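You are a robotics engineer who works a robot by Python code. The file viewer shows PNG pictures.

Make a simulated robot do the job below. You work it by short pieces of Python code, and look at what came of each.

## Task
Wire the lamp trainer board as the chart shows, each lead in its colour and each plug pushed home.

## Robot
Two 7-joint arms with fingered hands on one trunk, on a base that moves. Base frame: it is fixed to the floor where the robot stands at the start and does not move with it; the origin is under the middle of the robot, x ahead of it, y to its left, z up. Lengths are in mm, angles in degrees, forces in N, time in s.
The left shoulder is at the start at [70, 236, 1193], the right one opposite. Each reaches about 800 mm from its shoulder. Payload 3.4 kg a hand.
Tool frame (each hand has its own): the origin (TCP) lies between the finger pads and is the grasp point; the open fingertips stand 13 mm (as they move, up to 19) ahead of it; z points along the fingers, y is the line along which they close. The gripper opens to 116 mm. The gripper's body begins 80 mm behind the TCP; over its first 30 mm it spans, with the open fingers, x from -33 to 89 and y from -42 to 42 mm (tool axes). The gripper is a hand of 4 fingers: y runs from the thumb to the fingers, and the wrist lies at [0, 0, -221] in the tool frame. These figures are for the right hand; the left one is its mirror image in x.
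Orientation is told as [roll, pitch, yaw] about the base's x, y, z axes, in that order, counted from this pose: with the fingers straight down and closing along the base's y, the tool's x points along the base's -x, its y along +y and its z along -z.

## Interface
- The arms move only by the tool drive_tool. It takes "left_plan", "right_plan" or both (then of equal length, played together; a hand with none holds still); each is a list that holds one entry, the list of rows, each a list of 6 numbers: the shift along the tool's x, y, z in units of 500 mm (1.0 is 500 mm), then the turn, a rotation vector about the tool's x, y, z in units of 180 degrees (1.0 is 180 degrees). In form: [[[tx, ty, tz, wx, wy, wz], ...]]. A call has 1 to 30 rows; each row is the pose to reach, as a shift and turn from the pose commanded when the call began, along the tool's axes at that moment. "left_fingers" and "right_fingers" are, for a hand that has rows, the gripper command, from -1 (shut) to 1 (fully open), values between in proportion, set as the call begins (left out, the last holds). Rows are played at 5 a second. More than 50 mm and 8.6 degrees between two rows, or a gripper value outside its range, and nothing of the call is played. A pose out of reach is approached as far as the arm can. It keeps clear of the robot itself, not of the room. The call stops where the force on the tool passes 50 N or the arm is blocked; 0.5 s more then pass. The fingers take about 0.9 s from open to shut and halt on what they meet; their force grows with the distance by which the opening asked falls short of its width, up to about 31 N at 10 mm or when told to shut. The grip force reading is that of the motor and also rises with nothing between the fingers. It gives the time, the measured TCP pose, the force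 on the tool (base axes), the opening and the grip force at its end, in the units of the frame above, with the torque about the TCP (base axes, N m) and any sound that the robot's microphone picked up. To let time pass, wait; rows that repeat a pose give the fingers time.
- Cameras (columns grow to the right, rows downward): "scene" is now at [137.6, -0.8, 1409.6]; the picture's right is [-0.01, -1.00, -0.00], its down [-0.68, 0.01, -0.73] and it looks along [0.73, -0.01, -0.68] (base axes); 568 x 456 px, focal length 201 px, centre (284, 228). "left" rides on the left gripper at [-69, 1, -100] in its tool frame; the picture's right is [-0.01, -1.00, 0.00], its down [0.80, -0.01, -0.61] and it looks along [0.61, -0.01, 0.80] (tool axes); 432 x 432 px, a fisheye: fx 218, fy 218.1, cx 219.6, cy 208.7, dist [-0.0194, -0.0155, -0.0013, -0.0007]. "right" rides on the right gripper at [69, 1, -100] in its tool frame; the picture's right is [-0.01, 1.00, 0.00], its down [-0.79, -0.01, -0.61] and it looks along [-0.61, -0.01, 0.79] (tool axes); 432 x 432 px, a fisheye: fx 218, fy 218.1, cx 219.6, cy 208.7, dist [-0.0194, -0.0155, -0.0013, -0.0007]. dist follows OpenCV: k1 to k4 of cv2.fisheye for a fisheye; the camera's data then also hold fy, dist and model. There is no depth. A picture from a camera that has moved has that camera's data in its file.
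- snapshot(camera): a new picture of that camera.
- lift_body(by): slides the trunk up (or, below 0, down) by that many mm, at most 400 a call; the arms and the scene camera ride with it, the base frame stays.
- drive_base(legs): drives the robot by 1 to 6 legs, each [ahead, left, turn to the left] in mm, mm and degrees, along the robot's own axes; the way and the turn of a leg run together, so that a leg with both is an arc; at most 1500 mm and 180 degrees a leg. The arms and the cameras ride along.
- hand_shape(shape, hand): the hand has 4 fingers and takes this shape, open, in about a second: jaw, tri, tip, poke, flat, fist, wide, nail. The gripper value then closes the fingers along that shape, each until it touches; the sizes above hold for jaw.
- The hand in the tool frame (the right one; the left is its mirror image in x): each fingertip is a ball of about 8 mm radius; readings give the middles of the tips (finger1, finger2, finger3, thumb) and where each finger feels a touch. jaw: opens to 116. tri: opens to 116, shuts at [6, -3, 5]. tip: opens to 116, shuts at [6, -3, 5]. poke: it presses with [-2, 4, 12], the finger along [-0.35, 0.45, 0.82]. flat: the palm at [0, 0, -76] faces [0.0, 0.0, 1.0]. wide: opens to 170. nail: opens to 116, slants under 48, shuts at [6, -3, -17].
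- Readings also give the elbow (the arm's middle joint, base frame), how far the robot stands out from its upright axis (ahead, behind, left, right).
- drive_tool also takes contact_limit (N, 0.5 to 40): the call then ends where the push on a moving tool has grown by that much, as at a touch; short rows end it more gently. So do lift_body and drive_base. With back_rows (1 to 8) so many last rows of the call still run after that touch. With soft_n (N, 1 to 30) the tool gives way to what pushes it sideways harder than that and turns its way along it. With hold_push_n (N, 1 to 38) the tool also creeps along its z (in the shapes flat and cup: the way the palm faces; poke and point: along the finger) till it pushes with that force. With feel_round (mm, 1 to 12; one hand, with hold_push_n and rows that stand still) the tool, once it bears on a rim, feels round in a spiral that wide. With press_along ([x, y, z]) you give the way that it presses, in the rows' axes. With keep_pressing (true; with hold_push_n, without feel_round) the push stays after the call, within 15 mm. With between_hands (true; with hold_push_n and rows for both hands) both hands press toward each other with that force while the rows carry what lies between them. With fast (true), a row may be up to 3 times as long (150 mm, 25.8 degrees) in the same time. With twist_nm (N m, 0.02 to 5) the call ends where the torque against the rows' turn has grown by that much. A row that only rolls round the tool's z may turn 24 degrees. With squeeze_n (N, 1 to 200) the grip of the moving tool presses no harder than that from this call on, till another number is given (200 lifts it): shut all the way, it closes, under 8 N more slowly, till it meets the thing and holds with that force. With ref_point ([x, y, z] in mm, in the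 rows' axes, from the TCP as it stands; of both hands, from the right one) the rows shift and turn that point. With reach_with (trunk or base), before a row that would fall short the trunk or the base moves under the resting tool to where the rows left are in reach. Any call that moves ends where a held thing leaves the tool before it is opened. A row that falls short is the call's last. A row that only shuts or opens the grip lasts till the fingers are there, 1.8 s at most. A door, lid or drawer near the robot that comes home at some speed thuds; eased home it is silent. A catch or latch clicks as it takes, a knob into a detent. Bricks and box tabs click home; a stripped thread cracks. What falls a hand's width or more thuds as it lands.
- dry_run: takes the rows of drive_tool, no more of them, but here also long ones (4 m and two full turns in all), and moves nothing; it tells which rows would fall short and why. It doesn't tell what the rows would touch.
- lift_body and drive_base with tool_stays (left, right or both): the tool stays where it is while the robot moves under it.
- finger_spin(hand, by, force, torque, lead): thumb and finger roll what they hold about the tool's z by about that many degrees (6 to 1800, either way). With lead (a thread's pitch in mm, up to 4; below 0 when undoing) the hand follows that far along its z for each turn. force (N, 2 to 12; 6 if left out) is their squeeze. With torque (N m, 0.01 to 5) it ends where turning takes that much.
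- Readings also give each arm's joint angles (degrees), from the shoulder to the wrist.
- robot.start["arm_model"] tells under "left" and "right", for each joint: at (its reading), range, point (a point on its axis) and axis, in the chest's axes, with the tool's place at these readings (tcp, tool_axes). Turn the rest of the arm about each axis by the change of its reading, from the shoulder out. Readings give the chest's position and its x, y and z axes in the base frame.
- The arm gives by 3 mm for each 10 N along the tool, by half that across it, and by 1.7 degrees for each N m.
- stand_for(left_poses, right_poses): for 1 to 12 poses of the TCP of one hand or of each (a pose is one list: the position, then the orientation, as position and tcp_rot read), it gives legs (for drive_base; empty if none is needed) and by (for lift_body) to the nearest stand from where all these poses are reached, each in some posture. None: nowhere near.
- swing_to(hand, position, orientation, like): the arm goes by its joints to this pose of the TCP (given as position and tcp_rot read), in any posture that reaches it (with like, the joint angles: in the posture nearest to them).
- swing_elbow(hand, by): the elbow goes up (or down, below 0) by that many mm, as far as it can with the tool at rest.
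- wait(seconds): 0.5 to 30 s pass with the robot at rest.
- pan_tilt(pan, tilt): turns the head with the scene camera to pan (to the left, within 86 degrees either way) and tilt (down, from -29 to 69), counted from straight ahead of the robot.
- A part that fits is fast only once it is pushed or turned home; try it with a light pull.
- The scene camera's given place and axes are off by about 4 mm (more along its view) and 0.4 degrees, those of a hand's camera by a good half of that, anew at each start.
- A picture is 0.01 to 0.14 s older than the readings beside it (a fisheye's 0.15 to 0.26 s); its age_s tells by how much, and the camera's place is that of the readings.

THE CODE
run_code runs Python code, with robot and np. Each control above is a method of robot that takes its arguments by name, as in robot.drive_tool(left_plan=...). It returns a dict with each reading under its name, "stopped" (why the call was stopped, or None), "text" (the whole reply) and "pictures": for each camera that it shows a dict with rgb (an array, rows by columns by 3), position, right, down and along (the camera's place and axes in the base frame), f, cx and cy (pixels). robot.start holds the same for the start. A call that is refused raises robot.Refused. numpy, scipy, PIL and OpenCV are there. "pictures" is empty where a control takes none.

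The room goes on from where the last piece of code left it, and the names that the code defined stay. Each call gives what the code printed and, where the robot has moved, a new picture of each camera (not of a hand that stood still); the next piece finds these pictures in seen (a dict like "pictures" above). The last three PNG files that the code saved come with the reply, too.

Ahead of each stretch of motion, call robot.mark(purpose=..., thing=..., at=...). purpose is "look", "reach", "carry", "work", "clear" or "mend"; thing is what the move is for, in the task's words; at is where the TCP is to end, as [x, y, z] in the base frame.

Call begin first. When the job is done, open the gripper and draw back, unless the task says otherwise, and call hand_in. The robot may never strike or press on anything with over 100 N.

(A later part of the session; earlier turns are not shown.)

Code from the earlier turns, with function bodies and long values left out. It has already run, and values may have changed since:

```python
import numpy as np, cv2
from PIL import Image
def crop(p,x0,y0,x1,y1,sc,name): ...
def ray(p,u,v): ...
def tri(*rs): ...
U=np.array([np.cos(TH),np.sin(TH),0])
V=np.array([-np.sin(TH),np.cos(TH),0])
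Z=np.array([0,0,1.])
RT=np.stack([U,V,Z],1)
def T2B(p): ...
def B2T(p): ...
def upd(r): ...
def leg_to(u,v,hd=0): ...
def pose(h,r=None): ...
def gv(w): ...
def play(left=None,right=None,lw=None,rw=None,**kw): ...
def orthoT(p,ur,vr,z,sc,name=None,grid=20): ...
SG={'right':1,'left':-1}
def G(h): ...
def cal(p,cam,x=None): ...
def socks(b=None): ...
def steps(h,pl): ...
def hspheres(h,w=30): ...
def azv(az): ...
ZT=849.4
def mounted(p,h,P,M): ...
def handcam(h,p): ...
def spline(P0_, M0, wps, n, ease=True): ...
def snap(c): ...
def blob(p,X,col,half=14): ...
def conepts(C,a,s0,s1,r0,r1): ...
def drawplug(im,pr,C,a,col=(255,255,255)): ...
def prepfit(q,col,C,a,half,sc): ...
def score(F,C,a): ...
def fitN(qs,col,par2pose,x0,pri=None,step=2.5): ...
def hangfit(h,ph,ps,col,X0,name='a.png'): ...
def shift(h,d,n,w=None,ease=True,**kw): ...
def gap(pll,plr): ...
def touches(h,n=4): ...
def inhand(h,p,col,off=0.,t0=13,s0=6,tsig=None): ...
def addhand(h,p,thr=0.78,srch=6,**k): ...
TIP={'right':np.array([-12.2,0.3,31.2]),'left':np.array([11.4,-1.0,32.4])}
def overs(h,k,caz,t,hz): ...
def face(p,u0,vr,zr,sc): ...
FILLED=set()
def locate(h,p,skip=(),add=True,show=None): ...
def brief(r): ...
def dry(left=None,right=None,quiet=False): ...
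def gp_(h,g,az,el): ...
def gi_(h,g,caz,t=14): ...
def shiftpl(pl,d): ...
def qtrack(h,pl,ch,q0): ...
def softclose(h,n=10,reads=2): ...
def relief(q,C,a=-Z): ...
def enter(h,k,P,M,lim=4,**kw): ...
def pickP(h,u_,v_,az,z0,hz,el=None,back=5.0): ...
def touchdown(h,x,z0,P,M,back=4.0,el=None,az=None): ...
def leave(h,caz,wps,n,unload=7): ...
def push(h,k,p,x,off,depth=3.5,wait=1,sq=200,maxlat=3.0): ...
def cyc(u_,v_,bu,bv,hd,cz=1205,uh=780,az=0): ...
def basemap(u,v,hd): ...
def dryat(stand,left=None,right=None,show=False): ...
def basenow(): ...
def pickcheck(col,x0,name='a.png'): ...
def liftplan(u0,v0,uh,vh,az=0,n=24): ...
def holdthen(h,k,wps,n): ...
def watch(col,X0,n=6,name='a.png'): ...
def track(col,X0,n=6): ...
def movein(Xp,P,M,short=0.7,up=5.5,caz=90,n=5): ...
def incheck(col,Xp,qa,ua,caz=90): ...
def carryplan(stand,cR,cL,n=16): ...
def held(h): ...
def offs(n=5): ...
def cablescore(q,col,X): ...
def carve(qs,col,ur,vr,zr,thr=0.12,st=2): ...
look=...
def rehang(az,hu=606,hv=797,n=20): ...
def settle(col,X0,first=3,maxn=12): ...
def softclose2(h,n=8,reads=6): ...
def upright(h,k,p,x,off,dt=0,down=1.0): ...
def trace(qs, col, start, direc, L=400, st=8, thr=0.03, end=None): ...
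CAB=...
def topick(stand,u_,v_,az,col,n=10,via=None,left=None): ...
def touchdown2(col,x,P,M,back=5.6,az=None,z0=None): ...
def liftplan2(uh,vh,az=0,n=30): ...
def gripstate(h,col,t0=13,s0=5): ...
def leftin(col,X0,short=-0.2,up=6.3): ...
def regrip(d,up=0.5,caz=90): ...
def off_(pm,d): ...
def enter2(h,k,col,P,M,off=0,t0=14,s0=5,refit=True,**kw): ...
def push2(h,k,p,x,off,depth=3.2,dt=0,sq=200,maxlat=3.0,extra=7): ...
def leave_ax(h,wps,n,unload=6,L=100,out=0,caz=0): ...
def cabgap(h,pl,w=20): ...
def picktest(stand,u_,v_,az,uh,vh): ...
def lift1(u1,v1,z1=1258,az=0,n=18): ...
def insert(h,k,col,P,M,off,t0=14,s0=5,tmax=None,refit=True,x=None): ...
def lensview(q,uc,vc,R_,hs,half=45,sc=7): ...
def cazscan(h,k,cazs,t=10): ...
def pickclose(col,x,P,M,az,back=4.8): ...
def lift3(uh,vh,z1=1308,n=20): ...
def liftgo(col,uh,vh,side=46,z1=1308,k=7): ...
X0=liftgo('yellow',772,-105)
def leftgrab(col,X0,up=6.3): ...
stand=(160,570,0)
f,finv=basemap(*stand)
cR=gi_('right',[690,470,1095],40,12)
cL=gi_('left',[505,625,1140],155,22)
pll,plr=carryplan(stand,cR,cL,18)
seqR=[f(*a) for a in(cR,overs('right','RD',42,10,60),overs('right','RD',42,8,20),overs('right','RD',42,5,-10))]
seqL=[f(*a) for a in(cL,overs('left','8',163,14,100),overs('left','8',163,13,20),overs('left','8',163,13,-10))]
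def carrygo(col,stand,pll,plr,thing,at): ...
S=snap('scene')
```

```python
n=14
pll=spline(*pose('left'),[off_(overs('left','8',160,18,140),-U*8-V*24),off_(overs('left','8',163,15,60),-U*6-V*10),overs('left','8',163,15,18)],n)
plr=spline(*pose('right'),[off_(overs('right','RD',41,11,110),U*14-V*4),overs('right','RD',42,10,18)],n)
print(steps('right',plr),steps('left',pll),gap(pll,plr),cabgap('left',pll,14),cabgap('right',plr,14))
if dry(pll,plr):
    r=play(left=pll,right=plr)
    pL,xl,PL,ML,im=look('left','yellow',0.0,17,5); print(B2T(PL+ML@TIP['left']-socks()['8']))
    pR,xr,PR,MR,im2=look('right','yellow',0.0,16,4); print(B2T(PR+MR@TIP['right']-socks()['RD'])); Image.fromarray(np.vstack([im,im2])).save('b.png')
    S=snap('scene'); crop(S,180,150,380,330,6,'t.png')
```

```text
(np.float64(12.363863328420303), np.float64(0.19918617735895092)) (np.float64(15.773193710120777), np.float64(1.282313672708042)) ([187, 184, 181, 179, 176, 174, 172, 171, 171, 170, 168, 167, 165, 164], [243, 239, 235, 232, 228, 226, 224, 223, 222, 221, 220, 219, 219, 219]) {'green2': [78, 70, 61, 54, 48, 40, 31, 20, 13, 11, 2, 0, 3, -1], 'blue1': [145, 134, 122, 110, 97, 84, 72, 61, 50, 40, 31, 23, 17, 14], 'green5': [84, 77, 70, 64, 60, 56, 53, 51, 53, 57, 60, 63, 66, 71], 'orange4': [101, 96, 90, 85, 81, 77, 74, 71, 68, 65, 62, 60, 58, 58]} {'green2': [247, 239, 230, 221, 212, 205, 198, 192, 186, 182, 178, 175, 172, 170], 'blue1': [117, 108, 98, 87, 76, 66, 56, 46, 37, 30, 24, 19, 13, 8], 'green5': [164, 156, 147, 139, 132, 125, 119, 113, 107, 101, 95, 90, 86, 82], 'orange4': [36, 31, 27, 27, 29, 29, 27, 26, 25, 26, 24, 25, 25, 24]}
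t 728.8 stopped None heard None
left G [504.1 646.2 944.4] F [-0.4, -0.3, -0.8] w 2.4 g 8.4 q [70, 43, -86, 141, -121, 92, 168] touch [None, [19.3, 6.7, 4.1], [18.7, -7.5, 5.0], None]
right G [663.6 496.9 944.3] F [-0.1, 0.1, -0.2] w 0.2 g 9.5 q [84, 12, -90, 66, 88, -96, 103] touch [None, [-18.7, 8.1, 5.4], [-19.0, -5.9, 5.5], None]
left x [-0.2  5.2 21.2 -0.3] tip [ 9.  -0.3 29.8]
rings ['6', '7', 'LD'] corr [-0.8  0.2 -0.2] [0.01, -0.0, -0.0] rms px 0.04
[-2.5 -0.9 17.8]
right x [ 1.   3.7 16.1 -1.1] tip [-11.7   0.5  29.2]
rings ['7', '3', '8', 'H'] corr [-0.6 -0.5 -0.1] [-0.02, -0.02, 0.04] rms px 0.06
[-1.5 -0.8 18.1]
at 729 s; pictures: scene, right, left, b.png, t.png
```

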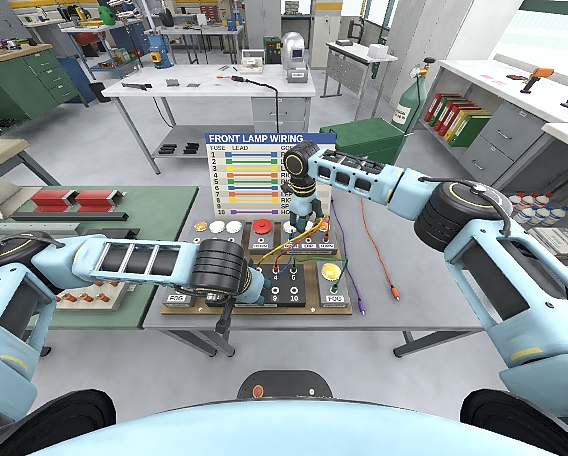

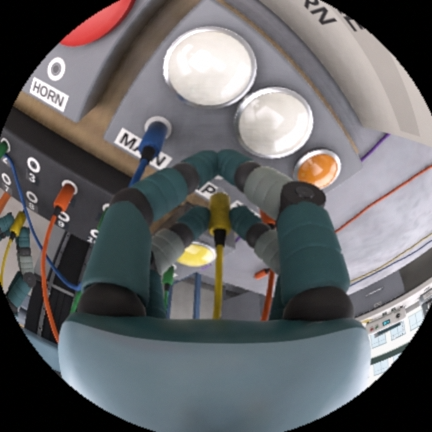

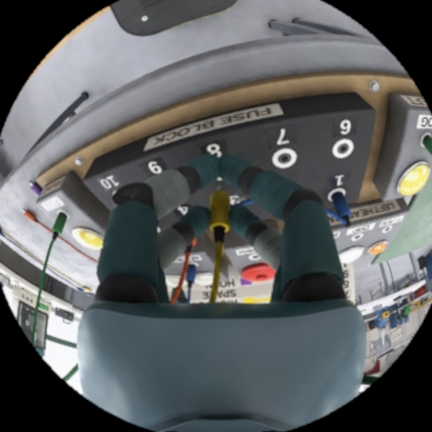

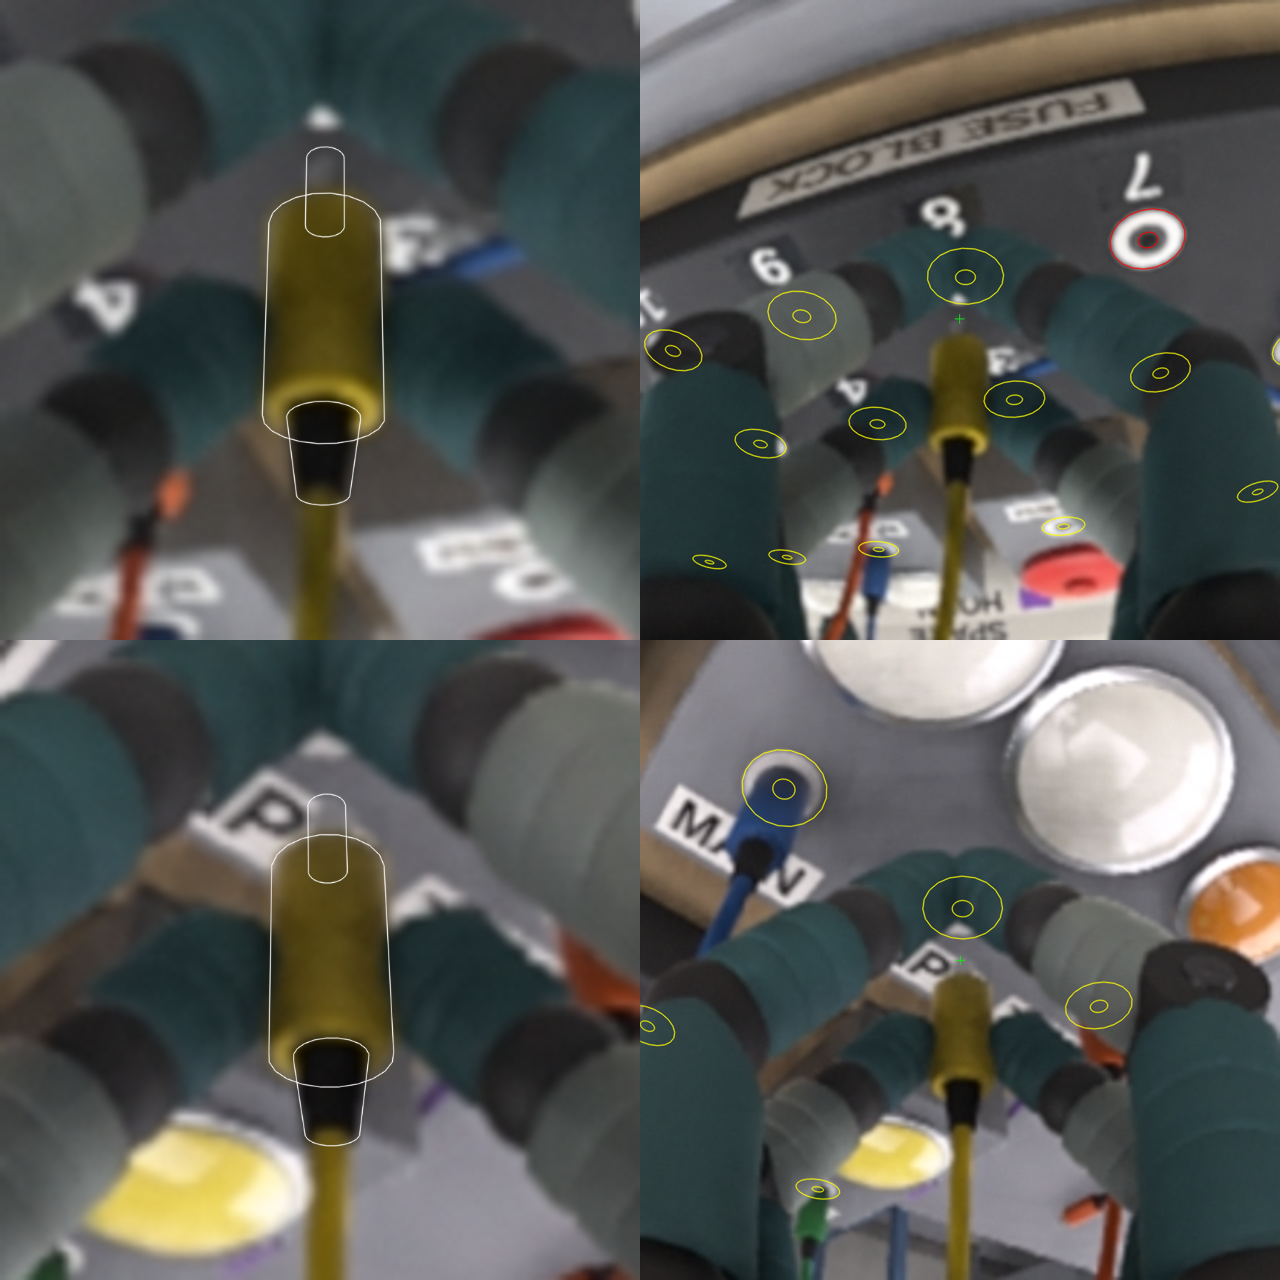

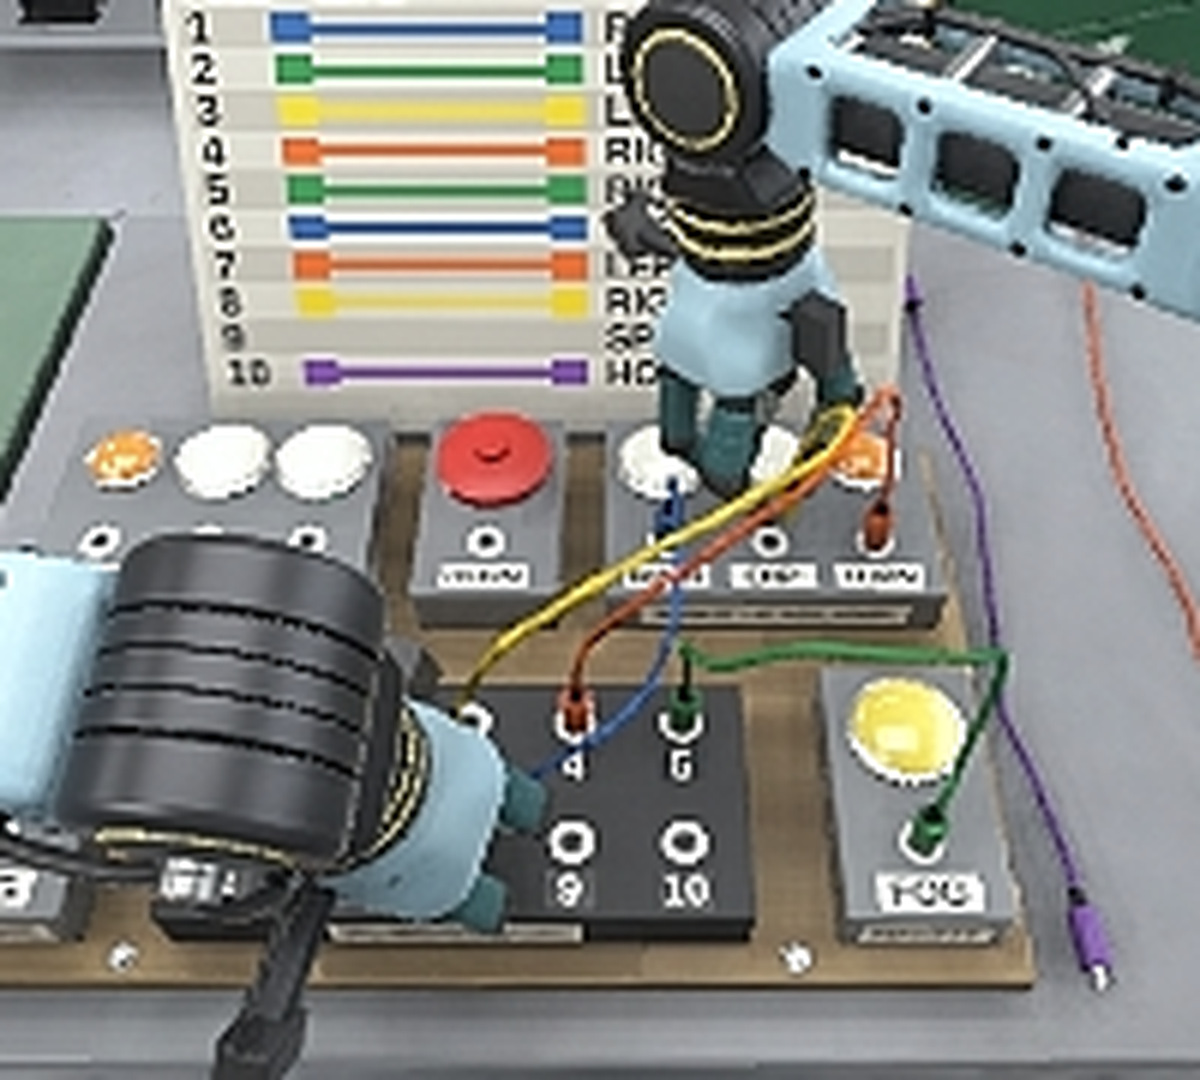

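```python
pR,xr,e=enter2('right','RD','yellow',PR,MR,0,15,4)
print(e)
```

```text
t 731.2 stopped stopped in row 9 (right hand): the force on the tool changed by as much as was asked; the commanded pose now lies on the row's line, as far along as the tool got heard None
left G [504.4 646.2 944.4] F [-0.2, 0.7, 0.6] w 2.4 g 8.7 q [70, 43, -86, 141, -121, 92, 168] touch [None, [19.4, 6.8, 4.2], [18.5, -6.5, 4.8], None]
right G [665.8 497.  922.7] F [-0.5, 0.5, -0.5] w 0.2 g 9.9 q [82, 11, -91, 64, 86, -94, 102] touch [None, [-19.4, 8.0, 4.3], [-18.9, -6.3, 4.8], None]
rings ['3', '8', 'H'] corr [ 0.1 -0.5  0.2] [-0.01, -0.03, 0.08] rms px 0.11
tip - socket [ 1.2  0.5 -2.7]
rings ['3', '8', 'H'] corr [ 0.1 -0.5  0.2] [-0.01, -0.03, 0.08] rms px 0.11
x [ 1.2  3.5 16.5 -2. ] tip-socket [ 1.2  0.8 -2.5] t 10.0 G [665.7 497.4 922.3]
[ 1.2  0.5 -2.7]
at 731 s; pictures: scene, right, a.png
```

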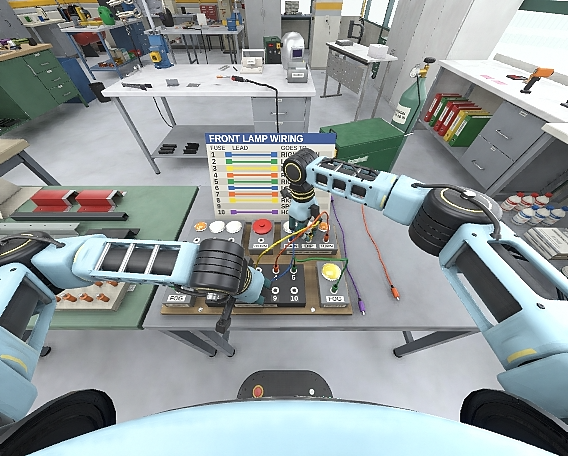

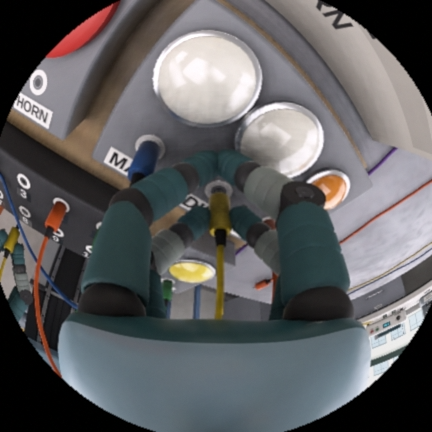

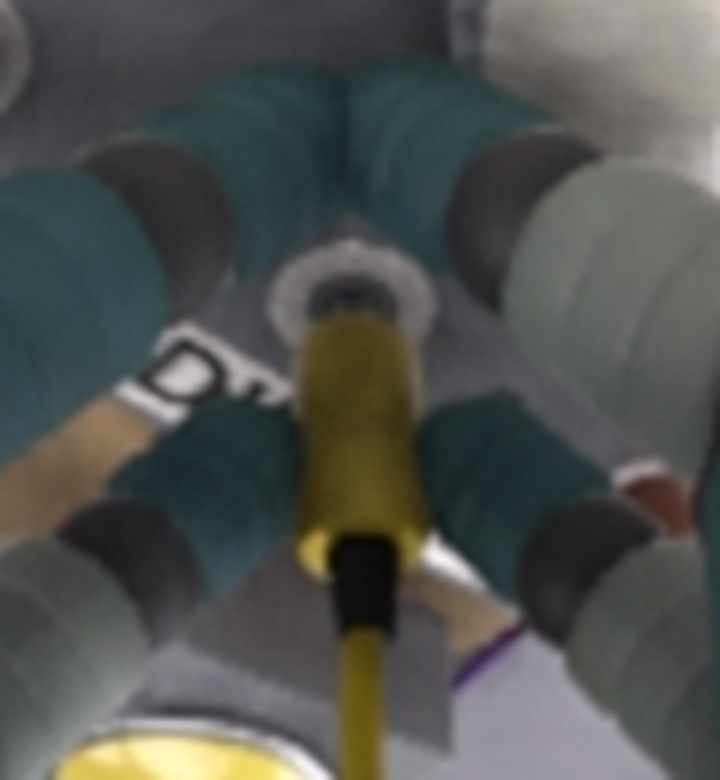

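```python
def upright_push(h,k,col,p,x,off,dt):
    r=play(**{h:upright(h,k,p,x,off,dt=dt)},contact_limit=6)
    p=snap(h); P,M=locate(h,p,add=False); t=np.degrees(np.arccos(-M[2,2]))
    x,tip,a,im=inhand(h,p,col,off,t+2,x[1],5); TIP[h]=tip; e=B2T(P+M@tip-socks()[k]); print(x,'tip-socket',e,'t',round(t,1),'G',B2T(P+M@G(h)))
    if not(-6<e[2]<-1.5 and np.hypot(e[0],e[1])<2.2 and held(h)): crop(p,160,140,280,270,6,'a.png'); print('NOT IN'); return p,x,False
    p,e=push2(h,k,p,x,off,-e[2],dt=0); return p,x,k in FILLED
pR,xr,ok=upright_push('right','RD','yellow',pR,xr,0,4.5); print(ok)
```

```text
rings ['3', '8', 'H'] corr [ 0.1 -0.5  0.2] [-0.01, -0.03, 0.08] rms px 0.11
grip off axis [-0.5 -1.9  0. ]
idle dz 3.0
t 732.3 stopped None heard None
left G [504.  645.7 944.6] F [-0.1, 0.0, -0.4] w 2.4 g 7.8 q [70, 43, -86, 141, -121, 92, 168] touch [None, [18.3, 7.3, 3.3], [19.2, -7.1, 6.3], None]
right G [665.9 499.8 922. ] F [-0.4, -0.4, -0.2] w 0.2 g 10.0 q [82, 15, -90, 71, 84, -91, 104] touch [None, [-19.0, 8.5, 5.6], [-19.1, -6.2, 4.7], None]
rings ['3', '8', 'H'] corr [-0.4 -1.4  0.3] [0.02, 0.05, 0.01] rms px 0.07
[ 1.1  3.1 10.6 -0.6] tip-socket [ 0.5  0.7 -2.1] t 5.7 G [665.2 498.3 922.4]
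rings ['3', '8', 'H'] corr [-0.4 -1.4  0.3] [0.02, 0.05, 0.01] rms px 0.07
grip off axis [-1.  -0.9  0. ]
t 734.1 stopped None heard snap
left G [501.7 646.5 944.3] F [-0.1, -0.2, 0.0] w 2.4 g 8.0 q [70, 43, -86, 141, -121, 92, 168] touch [None, [18.8, 7.8, 2.8], [19.1, -6.6, 4.9], None]
right G [666.4 500.9 914.9] F [-1.6, -1.9, 14.7] w 0.2 g 30.9 q [81, 14, -90, 69, 84, -90, 103] touch [None, [-19.2, 8.4, 4.2], [-18.9, -6.2, 4.7], None]
down 7.1
rings ['3', '8', 'H'] corr [ 0.1 -0.9 -0.2] [-0.01, -0.0, 0.04] rms px 0.05
tip - socket [  1.3   2.3 -10. ]
SNAP RD
True
at 735 s; pictures: scene, right, a.png
```

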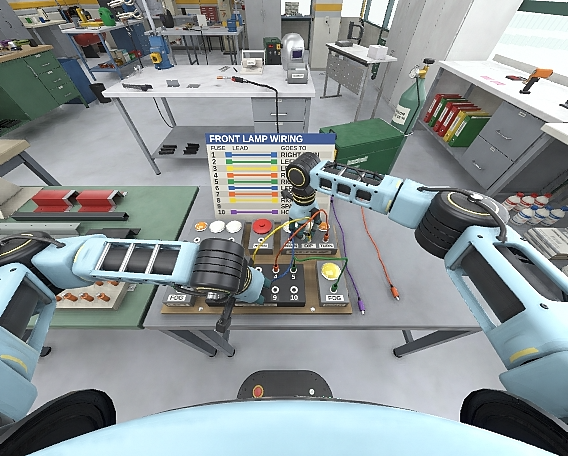

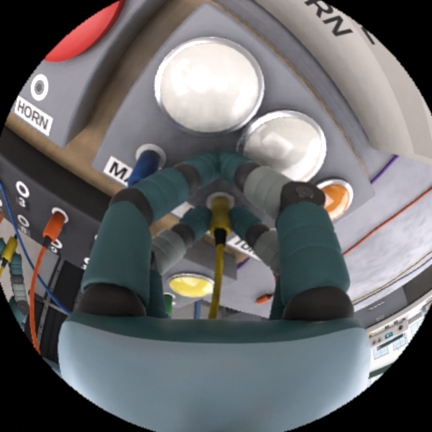

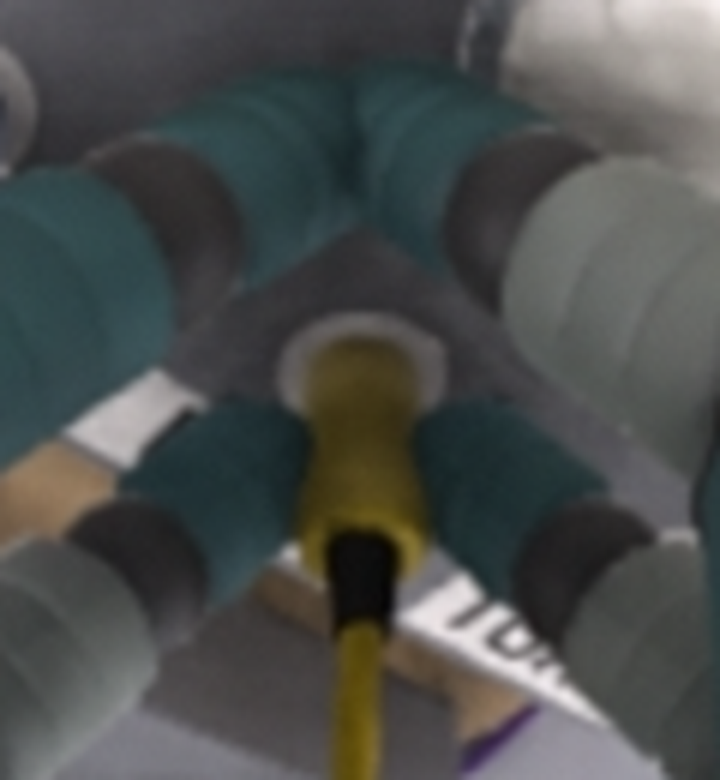

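```python
pL,xl,PL,ML,im=look('left','yellow',0.0,18,5); print(B2T(PL+ML@TIP['left']-socks()['8']))
pL,xl,ok=insert('left','8','yellow',PL,ML,0.0,18,5,tmax=14); print(ok)
S=snap('scene'); crop(S,180,150,380,330,6,'t.png')
```

```text
left x [-0.2  5.4 20.9 -0.3] tip [ 9.1 -0.3 30. ]
rings ['6', '7', 'LD', 'LT'] corr [-0.1 -0.5 -0.2] [-0.01, 0.02, -0.02] rms px 0.04
[-2.7 -1.4 18.4]
t 736.9 stopped stopped in row 9 (left hand): the force on the tool changed by as much as was asked; the commanded pose now lies on the row's line, as far along as the tool got heard None
left G [506.5 648.1 923.1] F [-1.4, 0.1, -1.5] w 2.5 g 8.2 q [68, 44, -88, 140, -125, 90, 167] touch [None, [19.1, 6.6, 4.8], [19.4, -7.0, 4.9], None]
right G [666.3 501.5 915.9] F [-3.3, -0.2, 2.3] w 0.2 g 30.8 q [81, 14, -90, 68, 84, -91, 103] touch [None, [-19.5, 8.0, 3.8], [-19.5, -5.5, 4.7], None]
rings ['6', 'LD', 'H'] corr [-1.1 -0.5 -0.3] [-0.04, -0.01, -0.0] rms px 0.06
tip - socket [ 0.5  0.1 -2.9]
rings ['6', 'LD', 'H'] corr [-1.1 -0.5 -0.3] [-0.04, -0.01, -0.0] rms px 0.06
x [ 0.1  5.1 25.5  0.7] tip-socket [-1.8  0.1 -2.4] t 15.0 G [505.8 646.6 923.8]
rings ['6', 'LD', 'H'] corr [-1.1 -0.5 -0.3] [-0.04, -0.01, -0.0] rms px 0.06
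depth 2.6 seat 15.4 dt 1.0
rings ['6', 'LD', 'H'] corr [-1.1 -0.5 -0.3] [-0.04, -0.01, -0.0] rms px 0.06
grip off axis [ 3.2 -1.1  0. ]
t 739.2 stopped stopped in row 8 (left hand): the force on the tool changed by as much as was asked; the commanded pose now lies on the row's line, as far along as the tool got heard snap
left G [504.4 648.5 917. ] F [0.0, -1.5, 2.1] w 3.2 g 30.9 q [67, 44, -89, 139, -126, 90, 167] touch [None, [18.5, 7.3, 3.8], [18.4, -6.8, 4.7], None]
right G [666.4 501.5 915.9] F [-4.0, 1.1, 1.3] w 0.2 g 31.0 q [81, 14, -90, 69, 84, -91, 104] touch [None, [-18.6, 8.5, 3.9], [-18.8, -5.6, 4.1], None]
down 6.1
rings ['6', 'H'] corr [-0.9 -0.8 -0.6] [-0.02, 0.0, -0.01] rms px 0.05
tip - socket [-4.5  0.6 -8.5]
SNAP 8
True
at 740 s; pictures: scene, left, a.png, t.png
```

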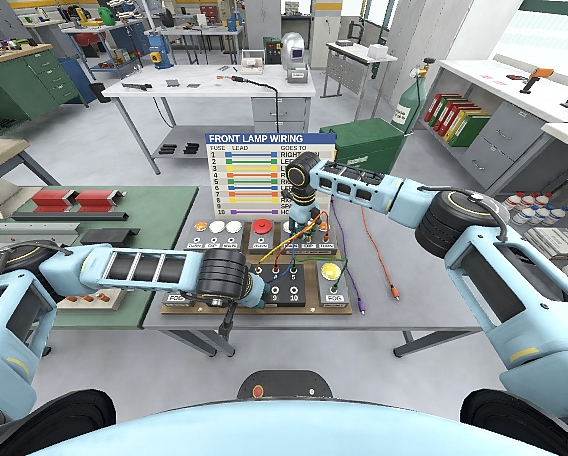

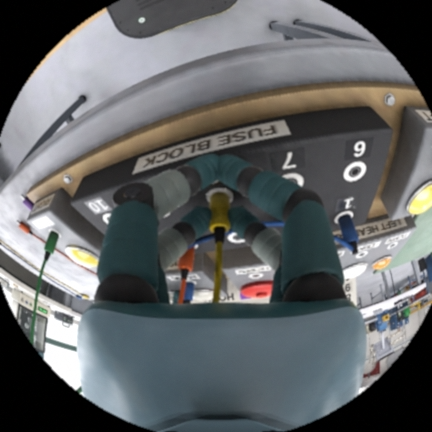

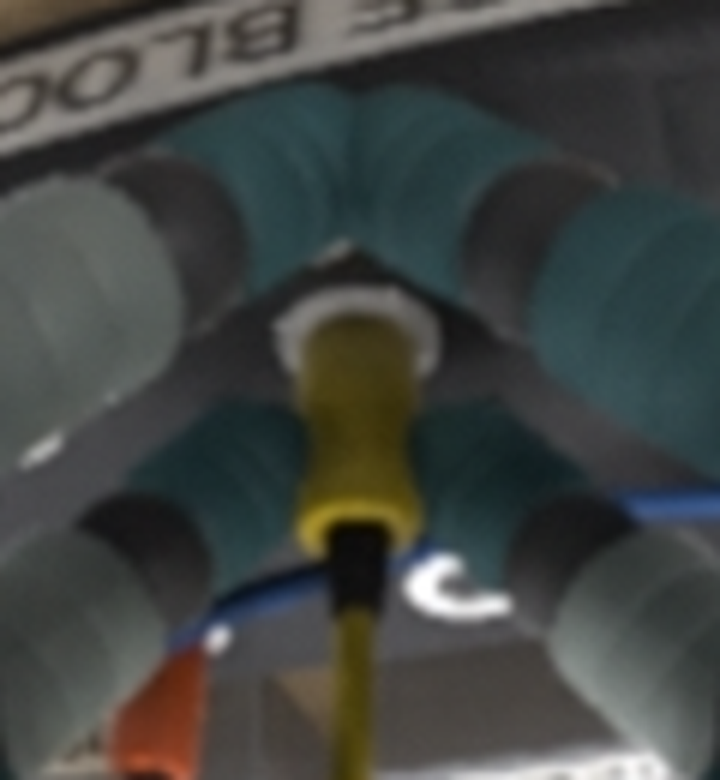

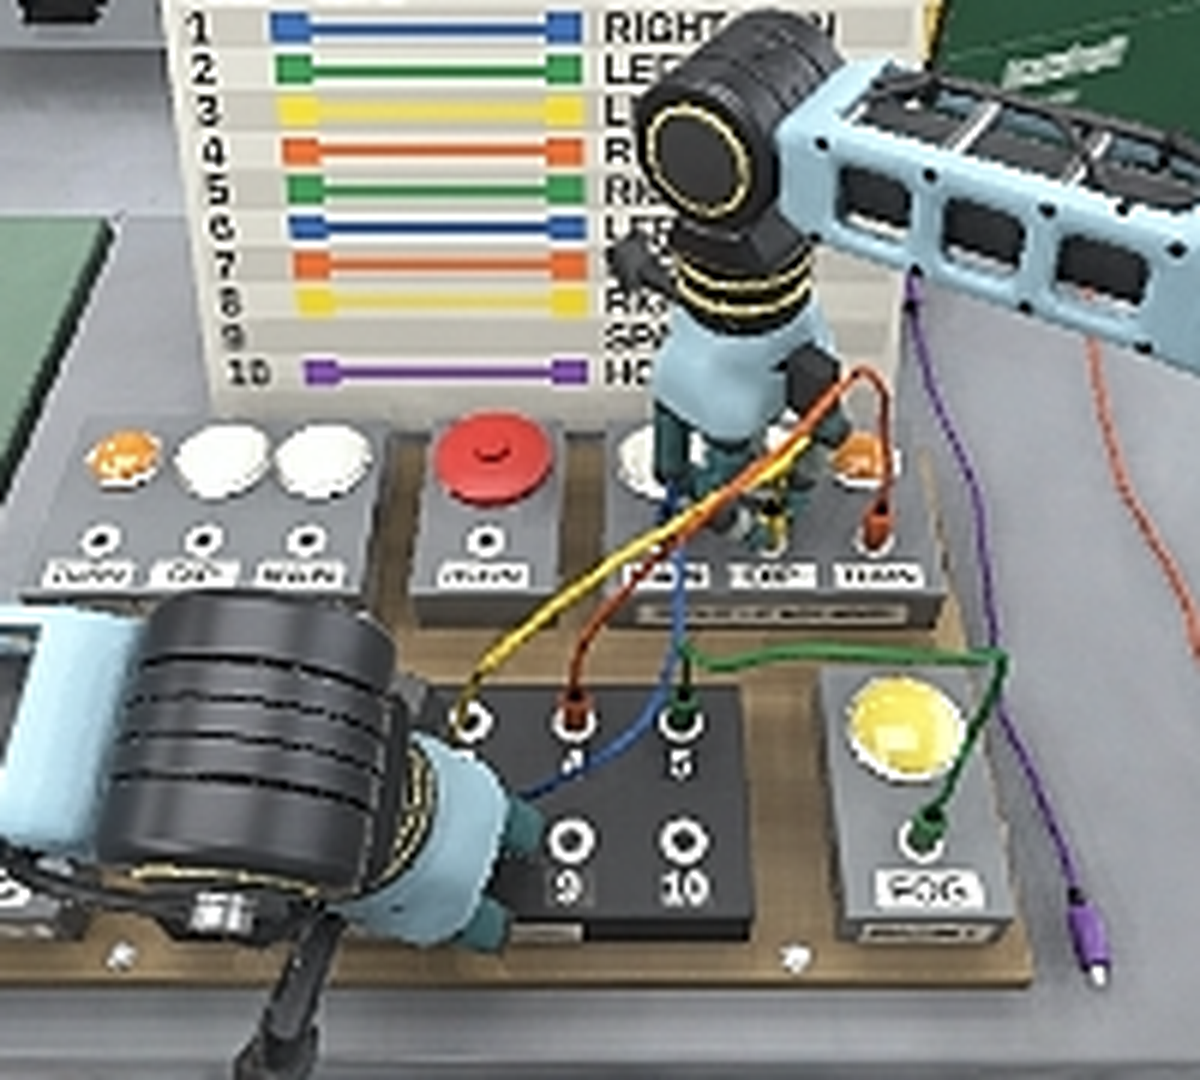

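```python
n=22
PL,ML=pose('left')
pll=leave_ax('left',[gi_('left',[490,622,1125],150,16),gi_('left',[608,622,1140],100)],n,unload=2,L=105,out=20,caz=255)
plr=leave_ax('right',[gi_('right',[715,505,1095],38,-8),gp_('right',[750,455,1115],30,35)],n,unload=2,L=115,out=8,caz=42)
print(steps('right',plr),steps('left',pll),min(gap(pll,plr)[0]),cabgap('left',pll),cabgap('right',plr))
robot.mark(purpose="clear",thing="yellow lead",at=list(plr[-1][0]))
print(dry(pll,plr))
```

```text
(np.float64(24.124664962179654), np.float64(4.689925276236272)) (np.float64(26.946289005257025), np.float64(5.052014532378671)) 158 {'green2': [8, 8, 8, 6, 6, 5, 5, 12, 23, 31, 41, 55, 70, 77, 81, 85, 89, 94, 101, 105, 108, 112, 118, 124, 131], 'blue1': [15, 15, 16, 17, 22, 32, 45, 60, 74, 90, 109, 127, 142, 147, 148, 149, 148, 148, 147, 146, 145, 145, 146, 147, 149], 'green5': [80, 80, 79, 75, 71, 69, 68, 66, 66, 70, 71, 74, 80, 82, 82, 83, 84, 86, 90, 95, 102, 109, 118, 127, 136], 'orange4': [61, 61, 61, 62, 65, 70, 78, 87, 93, 97, 100, 104, 108, 108, 106, 103, 100, 96, 92, 88, 86, 85, 86, 89, 93]} {'green2': [164, 164, 164, 165, 167, 169, 172, 176, 183, 192, 206, 225, 241, 250, 256, 261, 266, 271, 275, 279, 283, 286, 289, 291, 294], 'blue1': [0, 0, 1, 3, 9, 16, 22, 31, 43, 59, 79, 102, 121, 130, 136, 142, 148, 153, 158, 162, 166, 170, 174, 177, 178], 'green5': [75, 75, 75, 80, 85, 91, 98, 106, 113, 122, 137, 157, 174, 182, 188, 194, 196, 197, 199, 198, 196, 194, 189, 184, 178], 'orange4': [27, 27, 27, 30, 31, 34, 37, 40, 43, 46, 52, 59, 68, 73, 76, 79, 82, 85, 87, 88, 88, 88, 87, 87, 86]}
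left hand would fall short: row 8, 9 (row 8: joint 4, 7 at its end (1 is at the shoulder); short by 11.0 mm and 0.0 degrees; another posture of the arm reaches the last pose; with reach_with the robot looks for a place from which the rows are in reach)
False
at 740 s; pictures: scene
```

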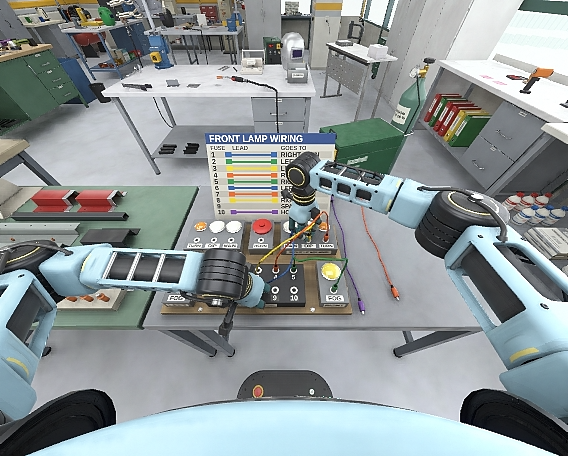

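```python
pll=[(PL+Z*a,ML) for a in(1,2,3)]+spline(PL+Z*3,ML,[gi_('left',[499,643,958],162,12),gi_('left',[494,630,1020],158,9),gi_('left',[496,620,1125],146,9),gi_('left',[608,622,1142],100)],n)
print(steps('left',pll),min(gap(pll,plr)[0]),cabgap('left',pll))
if dry(pll,plr):
    r=play(left=pll,right=plr,lw=21,rw=18)
    S=snap('scene'); crop(S,160,190,400,340,5.5,'a.png')
```

```text
(np.float64(25.673625192494058), np.float64(4.778250462934265)) 158 {'green2': [7, 8, 8, 2, 1, -3, 1, 6, 14, 26, 39, 53, 69, 79, 82, 86, 89, 94, 99, 104, 107, 111, 117, 124, 131], 'blue1': [15, 15, 16, 15, 18, 24, 34, 45, 58, 74, 94, 115, 133, 143, 146, 147, 148, 148, 147, 146, 146, 145, 146, 147, 149], 'green5': [80, 80, 79, 74, 68, 63, 59, 53, 49, 53, 60, 66, 74, 79, 80, 81, 82, 85, 89, 94, 100, 108, 117, 126, 136], 'orange4': [61, 61, 61, 61, 61, 62, 65, 69, 73, 78, 83, 90, 98, 103, 104, 103, 101, 97, 94, 90, 87, 86, 87, 89, 93]}
t 745.5 stopped None heard None
left G [ 609.2  620.1 1140.5] F [-0.2, 0.8, 0.5] w 20.7 g 0.0 q [93, 35, -68, 102, -80, 99, 80] touch None
right G [ 748.8  453.  1114.9] F [0.6, 0.6, 0.1] w 18.4 g 0.2 q [81, 54, -72, 113, 61, -54, 124] touch None
at 746 s; pictures: scene, right, left, a.png
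```

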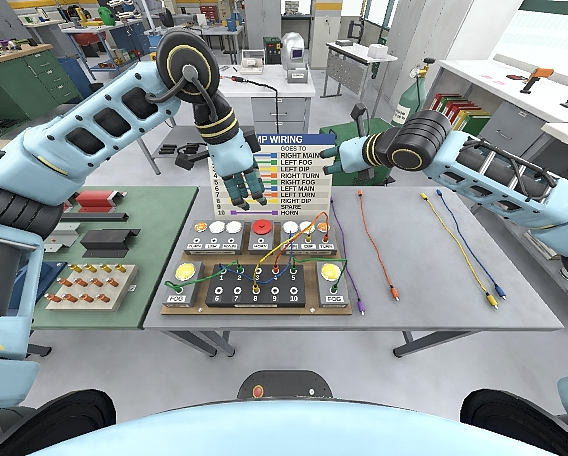

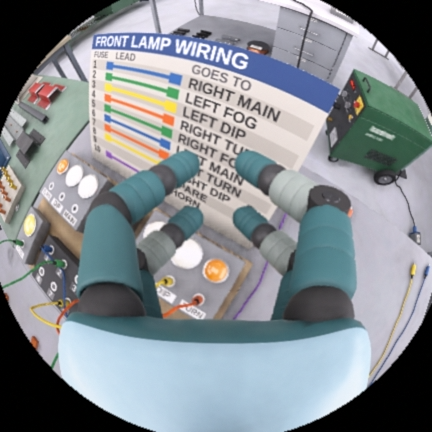

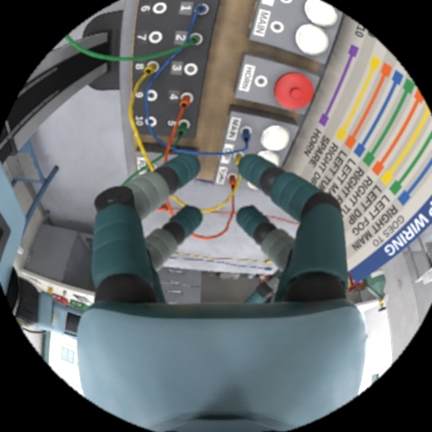

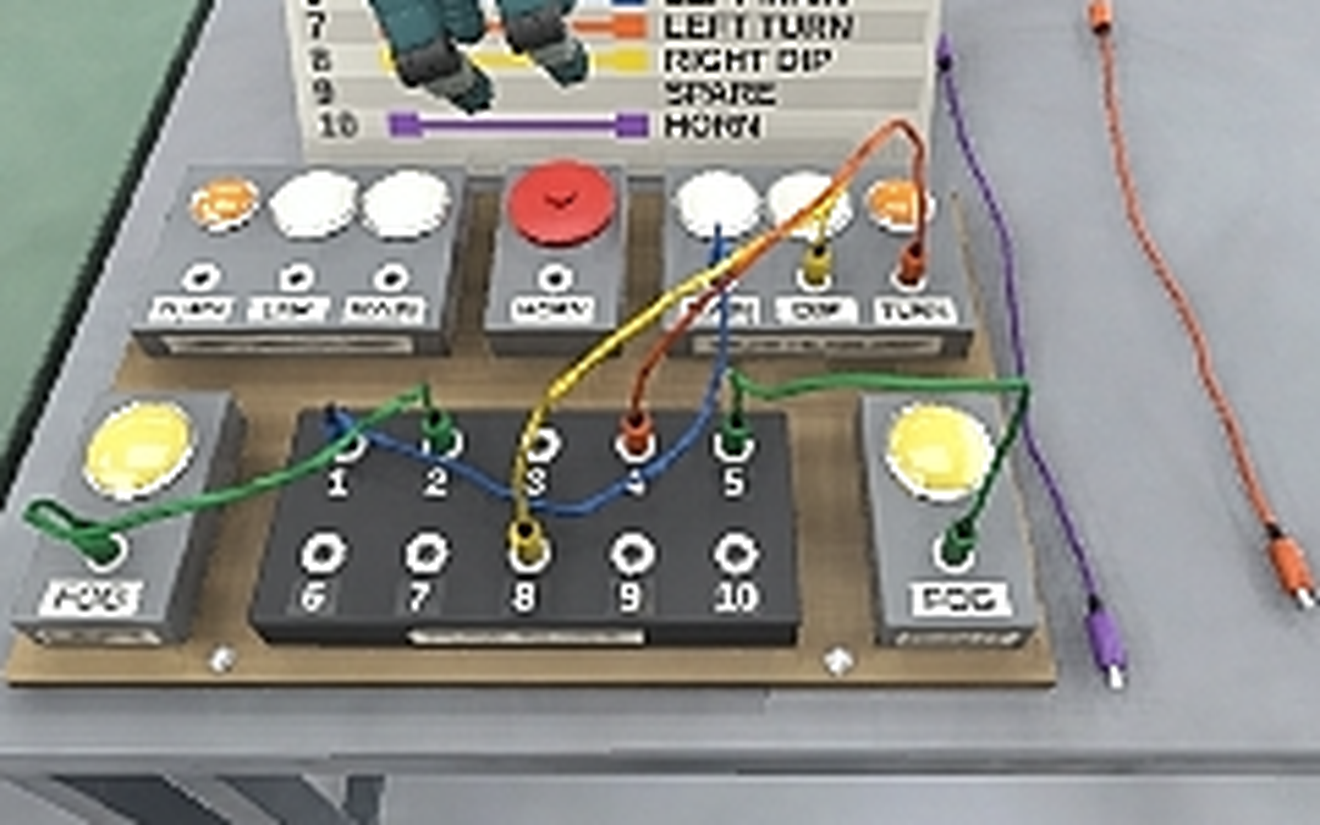

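```python
pL2=snap('left'); P,M=locate('left',pL2,add=False); qL=cal(mounted(pL2,'left',P,M),'left'); qS=cal(S,'scene'); pR2=snap('right'); qR0=handcam('right',pR2)[0]; qS0=qS
c8=trace([qL,qS],'yellow',[502,648,934],[0,0,1],L=376); print(c8[::3].round().astype(int).tolist())
stand=(215,465,-5)
pr=[pickP('right',880,345,33,ZT,110,20),pickP('right',912,383,33,ZT,0,13),gp_('right',[880,330,1080],15,6),gp_('right',[770,290,1308],0,0),gp_('right',[770,290,1308],0,0)]
pl=[gi_('left',[665,465,1140],95)]*3+[gi_('left',[711,330,905],90),gi_('left',[711,286,905],90)]
if dryat(stand,pl,pr):
    robot.mark(purpose="reach",thing="purple lead",at=list(pr[1][0]))
    r=upd(robot.drive_base(legs=[leg_to(*stand)])); brief(r); print(basenow())
    S=snap('scene'); qS=cal(S,'scene'); pR3=snap('right'); qR=handcam('right',pR3)[0]
    orthoT(qR,(720,1000),(280,480),ZT+3,4,'a.png',20); crop(pR3,40,20,400,340,3,'b.png')
```

```text
rings ['6', '7', '3', 'LM', 'H'] corr [-0.3  1.  -0.2] [0.05, -0.0, -0.02] rms px 0.09
[[502, 648, 934], [503, 645, 958], [506, 642, 981], [509, 637, 1004], [514, 628, 1026], [525, 614, 1042], [535, 595, 1051], [546, 574, 1055], [559, 554, 1057], [575, 536, 1058], [591, 519, 1053], [609, 507, 1045], [628, 501, 1031], [643, 499, 1013], [653, 501, 992], [662, 500, 970]]
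t 747.5 stopped None heard None
left G [ 665.2  469.5 1141.1] F [0.5, 0.6, 0.5] w 20.7 g 0.0 q [93, 35, -68, 102, -80, 99, 80] touch None
right G [ 790.2  289.3 1117.3] F [0.1, 0.2, 0.1] w 18.4 g 0.1 q [82, 54, -72, 113, 61, -54, 125] touch None
[211.  460.9  -5.4]
at 748 s; pictures: scene, right, left, a.png, b.png
```

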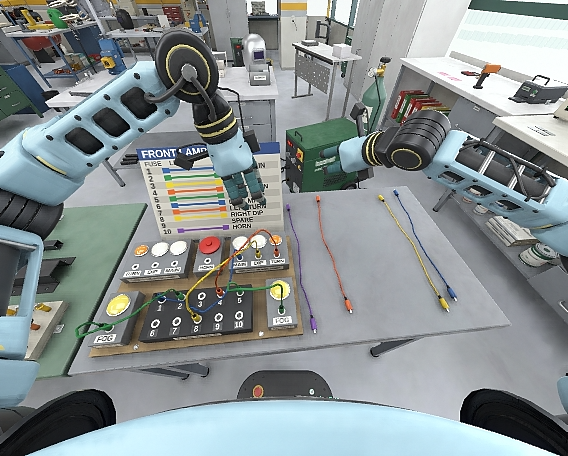

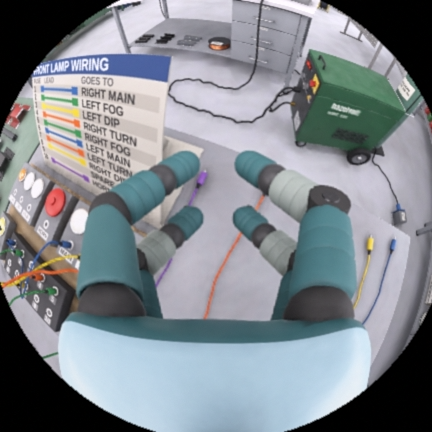

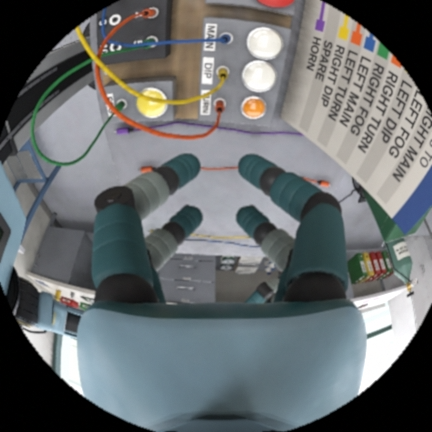

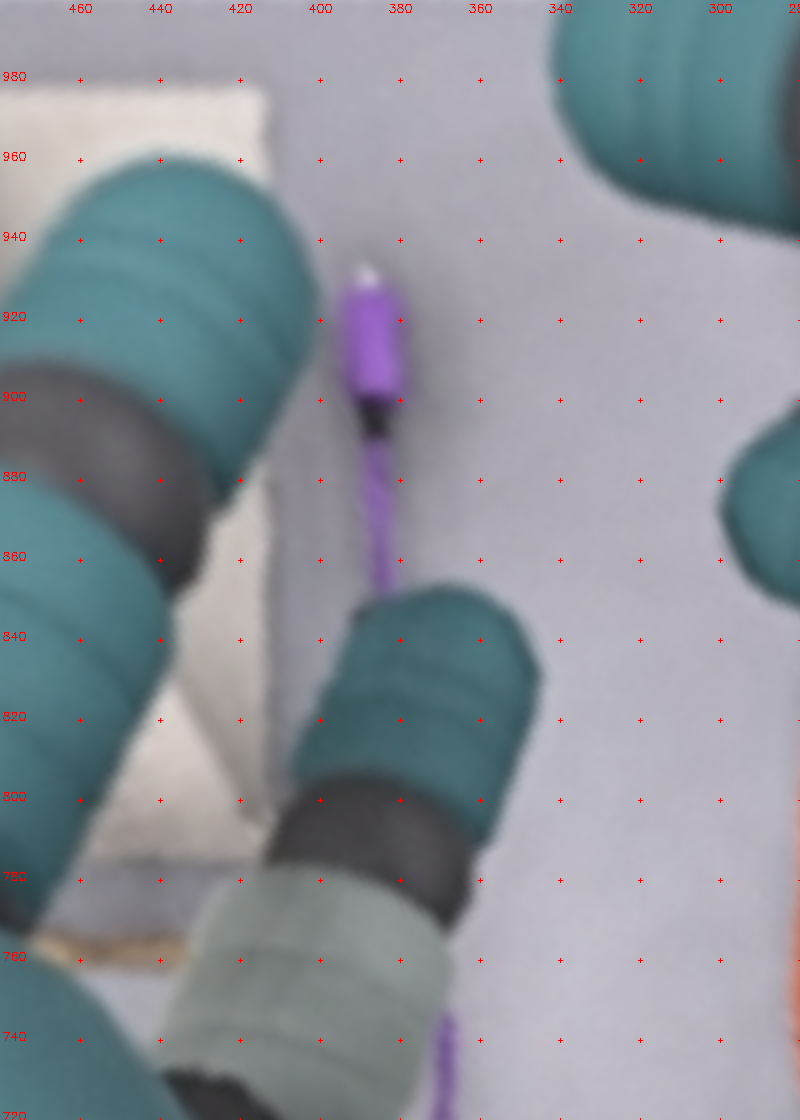

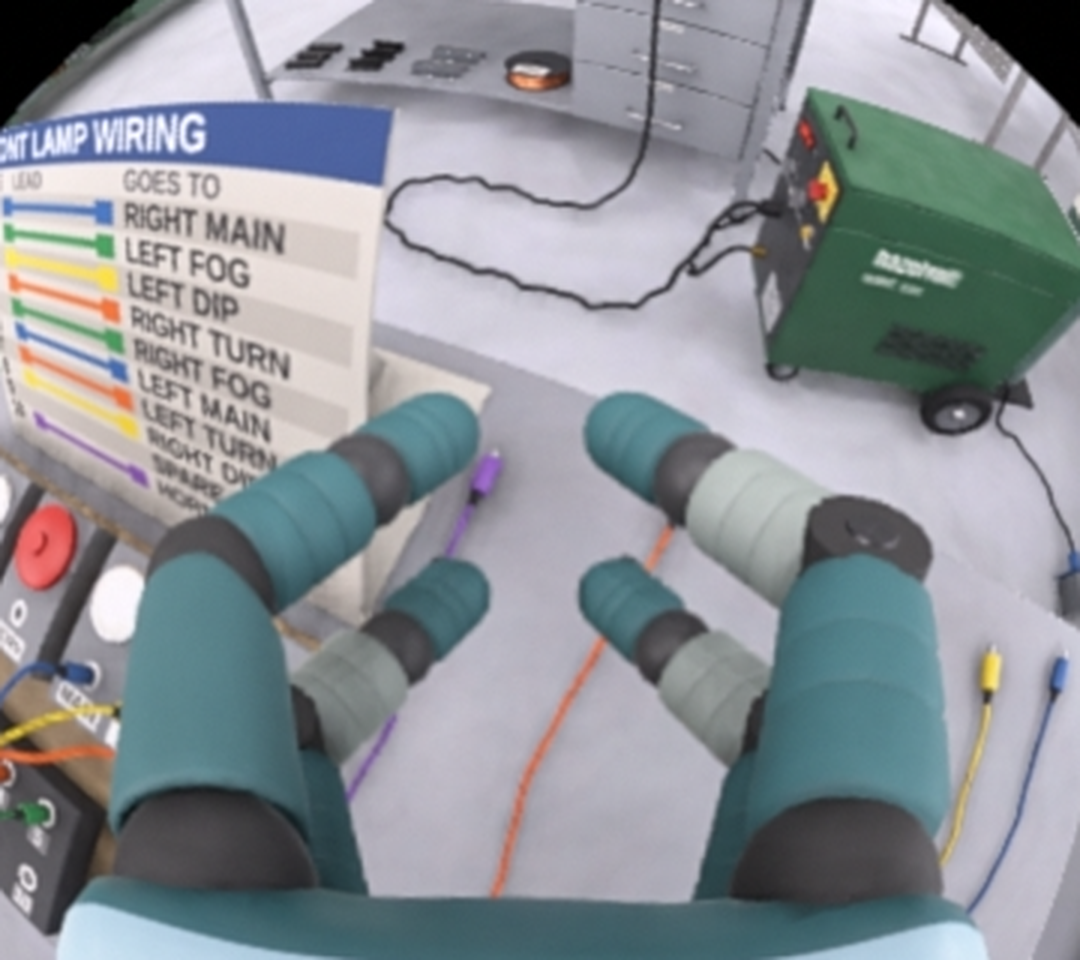

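```python
CAB['yellow8']=np.vstack([c8,[[667,498.5,934]]])
Xt,e=tri(ray(qR,170.7,56.2),ray(qS,279.6,142.3)); print('top right',B2T(Xt),e)
def onv(q,px,v):
    o,d=ray(q,*px); o,d=B2T(o),B2T(d); return o+d*(v-o[1])/d[1]
print(onv(qR,(170.7,56.2),412),onv(qR,(160.7,226),412),onv(qR,(162.5,150),412))
def chartgap(h,pl,w=24):
    c_,rad=hspheres(h,w); ex=[];sg=SG[h]
    for x_ in(-19,19):
        for sy in(-1,1): ex+=[((x_,sy*(w/2+8+15),-60),11),((x_,sy*(w/2+8+16),-30),10)]
    for x_ in(-20,20):
        for sy in(-1,1): ex+=[((x_,sy*29,-92),13),((x_,sy*29,-115),13)]
    c_=np.vstack([c_,[a for a,b in ex]]); rad=np.r_[rad,[b for a,b in ex]]
    t=np.linspace(0,1,60)[:,None]; edge=np.array([790,411,853])*(1-t)+np.array([868,411,1132])*t
    board=np.vstack([edge+[du,dv,0] for dv in(0,10,20,35,50,80) for du in(0,6)]); t=np.linspace(785,977,60)
    plate=np.vstack([np.c_[t,np.full(60,411+dv),np.full(60,ZT+5)] for dv in(0,5,10,20,30)])
    o=[]
    for P,M in pl:
        s_=(P+c_@M.T)@RT; o.append(tuple(round(float((np.linalg.norm(s_[:,None]-B_[None],axis=2)-rad[:,None]).min())) for B_ in(board,plate)))
    return o
x,im=fitN([qR,qS],'purple',lambda x:(T2B([x[0],x[1],ZT+6.6]),azv(x[2])),[912,384,5]); print(x); Image.fromarray(im).save('a.png')
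for az in(14,18,22,26): print(az,chartgap('right',[pickP('right',x[0],x[1],az,ZT,hz,13) for hz in(90,60,30,0)]))
```

```text
top right [ 931.3  412.1 1116.7] [1.8, 1.8]
[ 931.5  412.  1118.8] [790.8 412.  864.4] [ 871.   412.  1005.4]
[911.2 385.6   2.8]
14 [(-1, 85), (3, 55), (5, 25), (6, -1)]
18 [(2, 85), (7, 55), (10, 25), (13, 0)]
22 [(5, 85), (10, 55), (15, 25), (19, 1)]
26 [(8, 85), (13, 55), (18, 26), (24, 2)]
at 748 s; pictures: a.png
```

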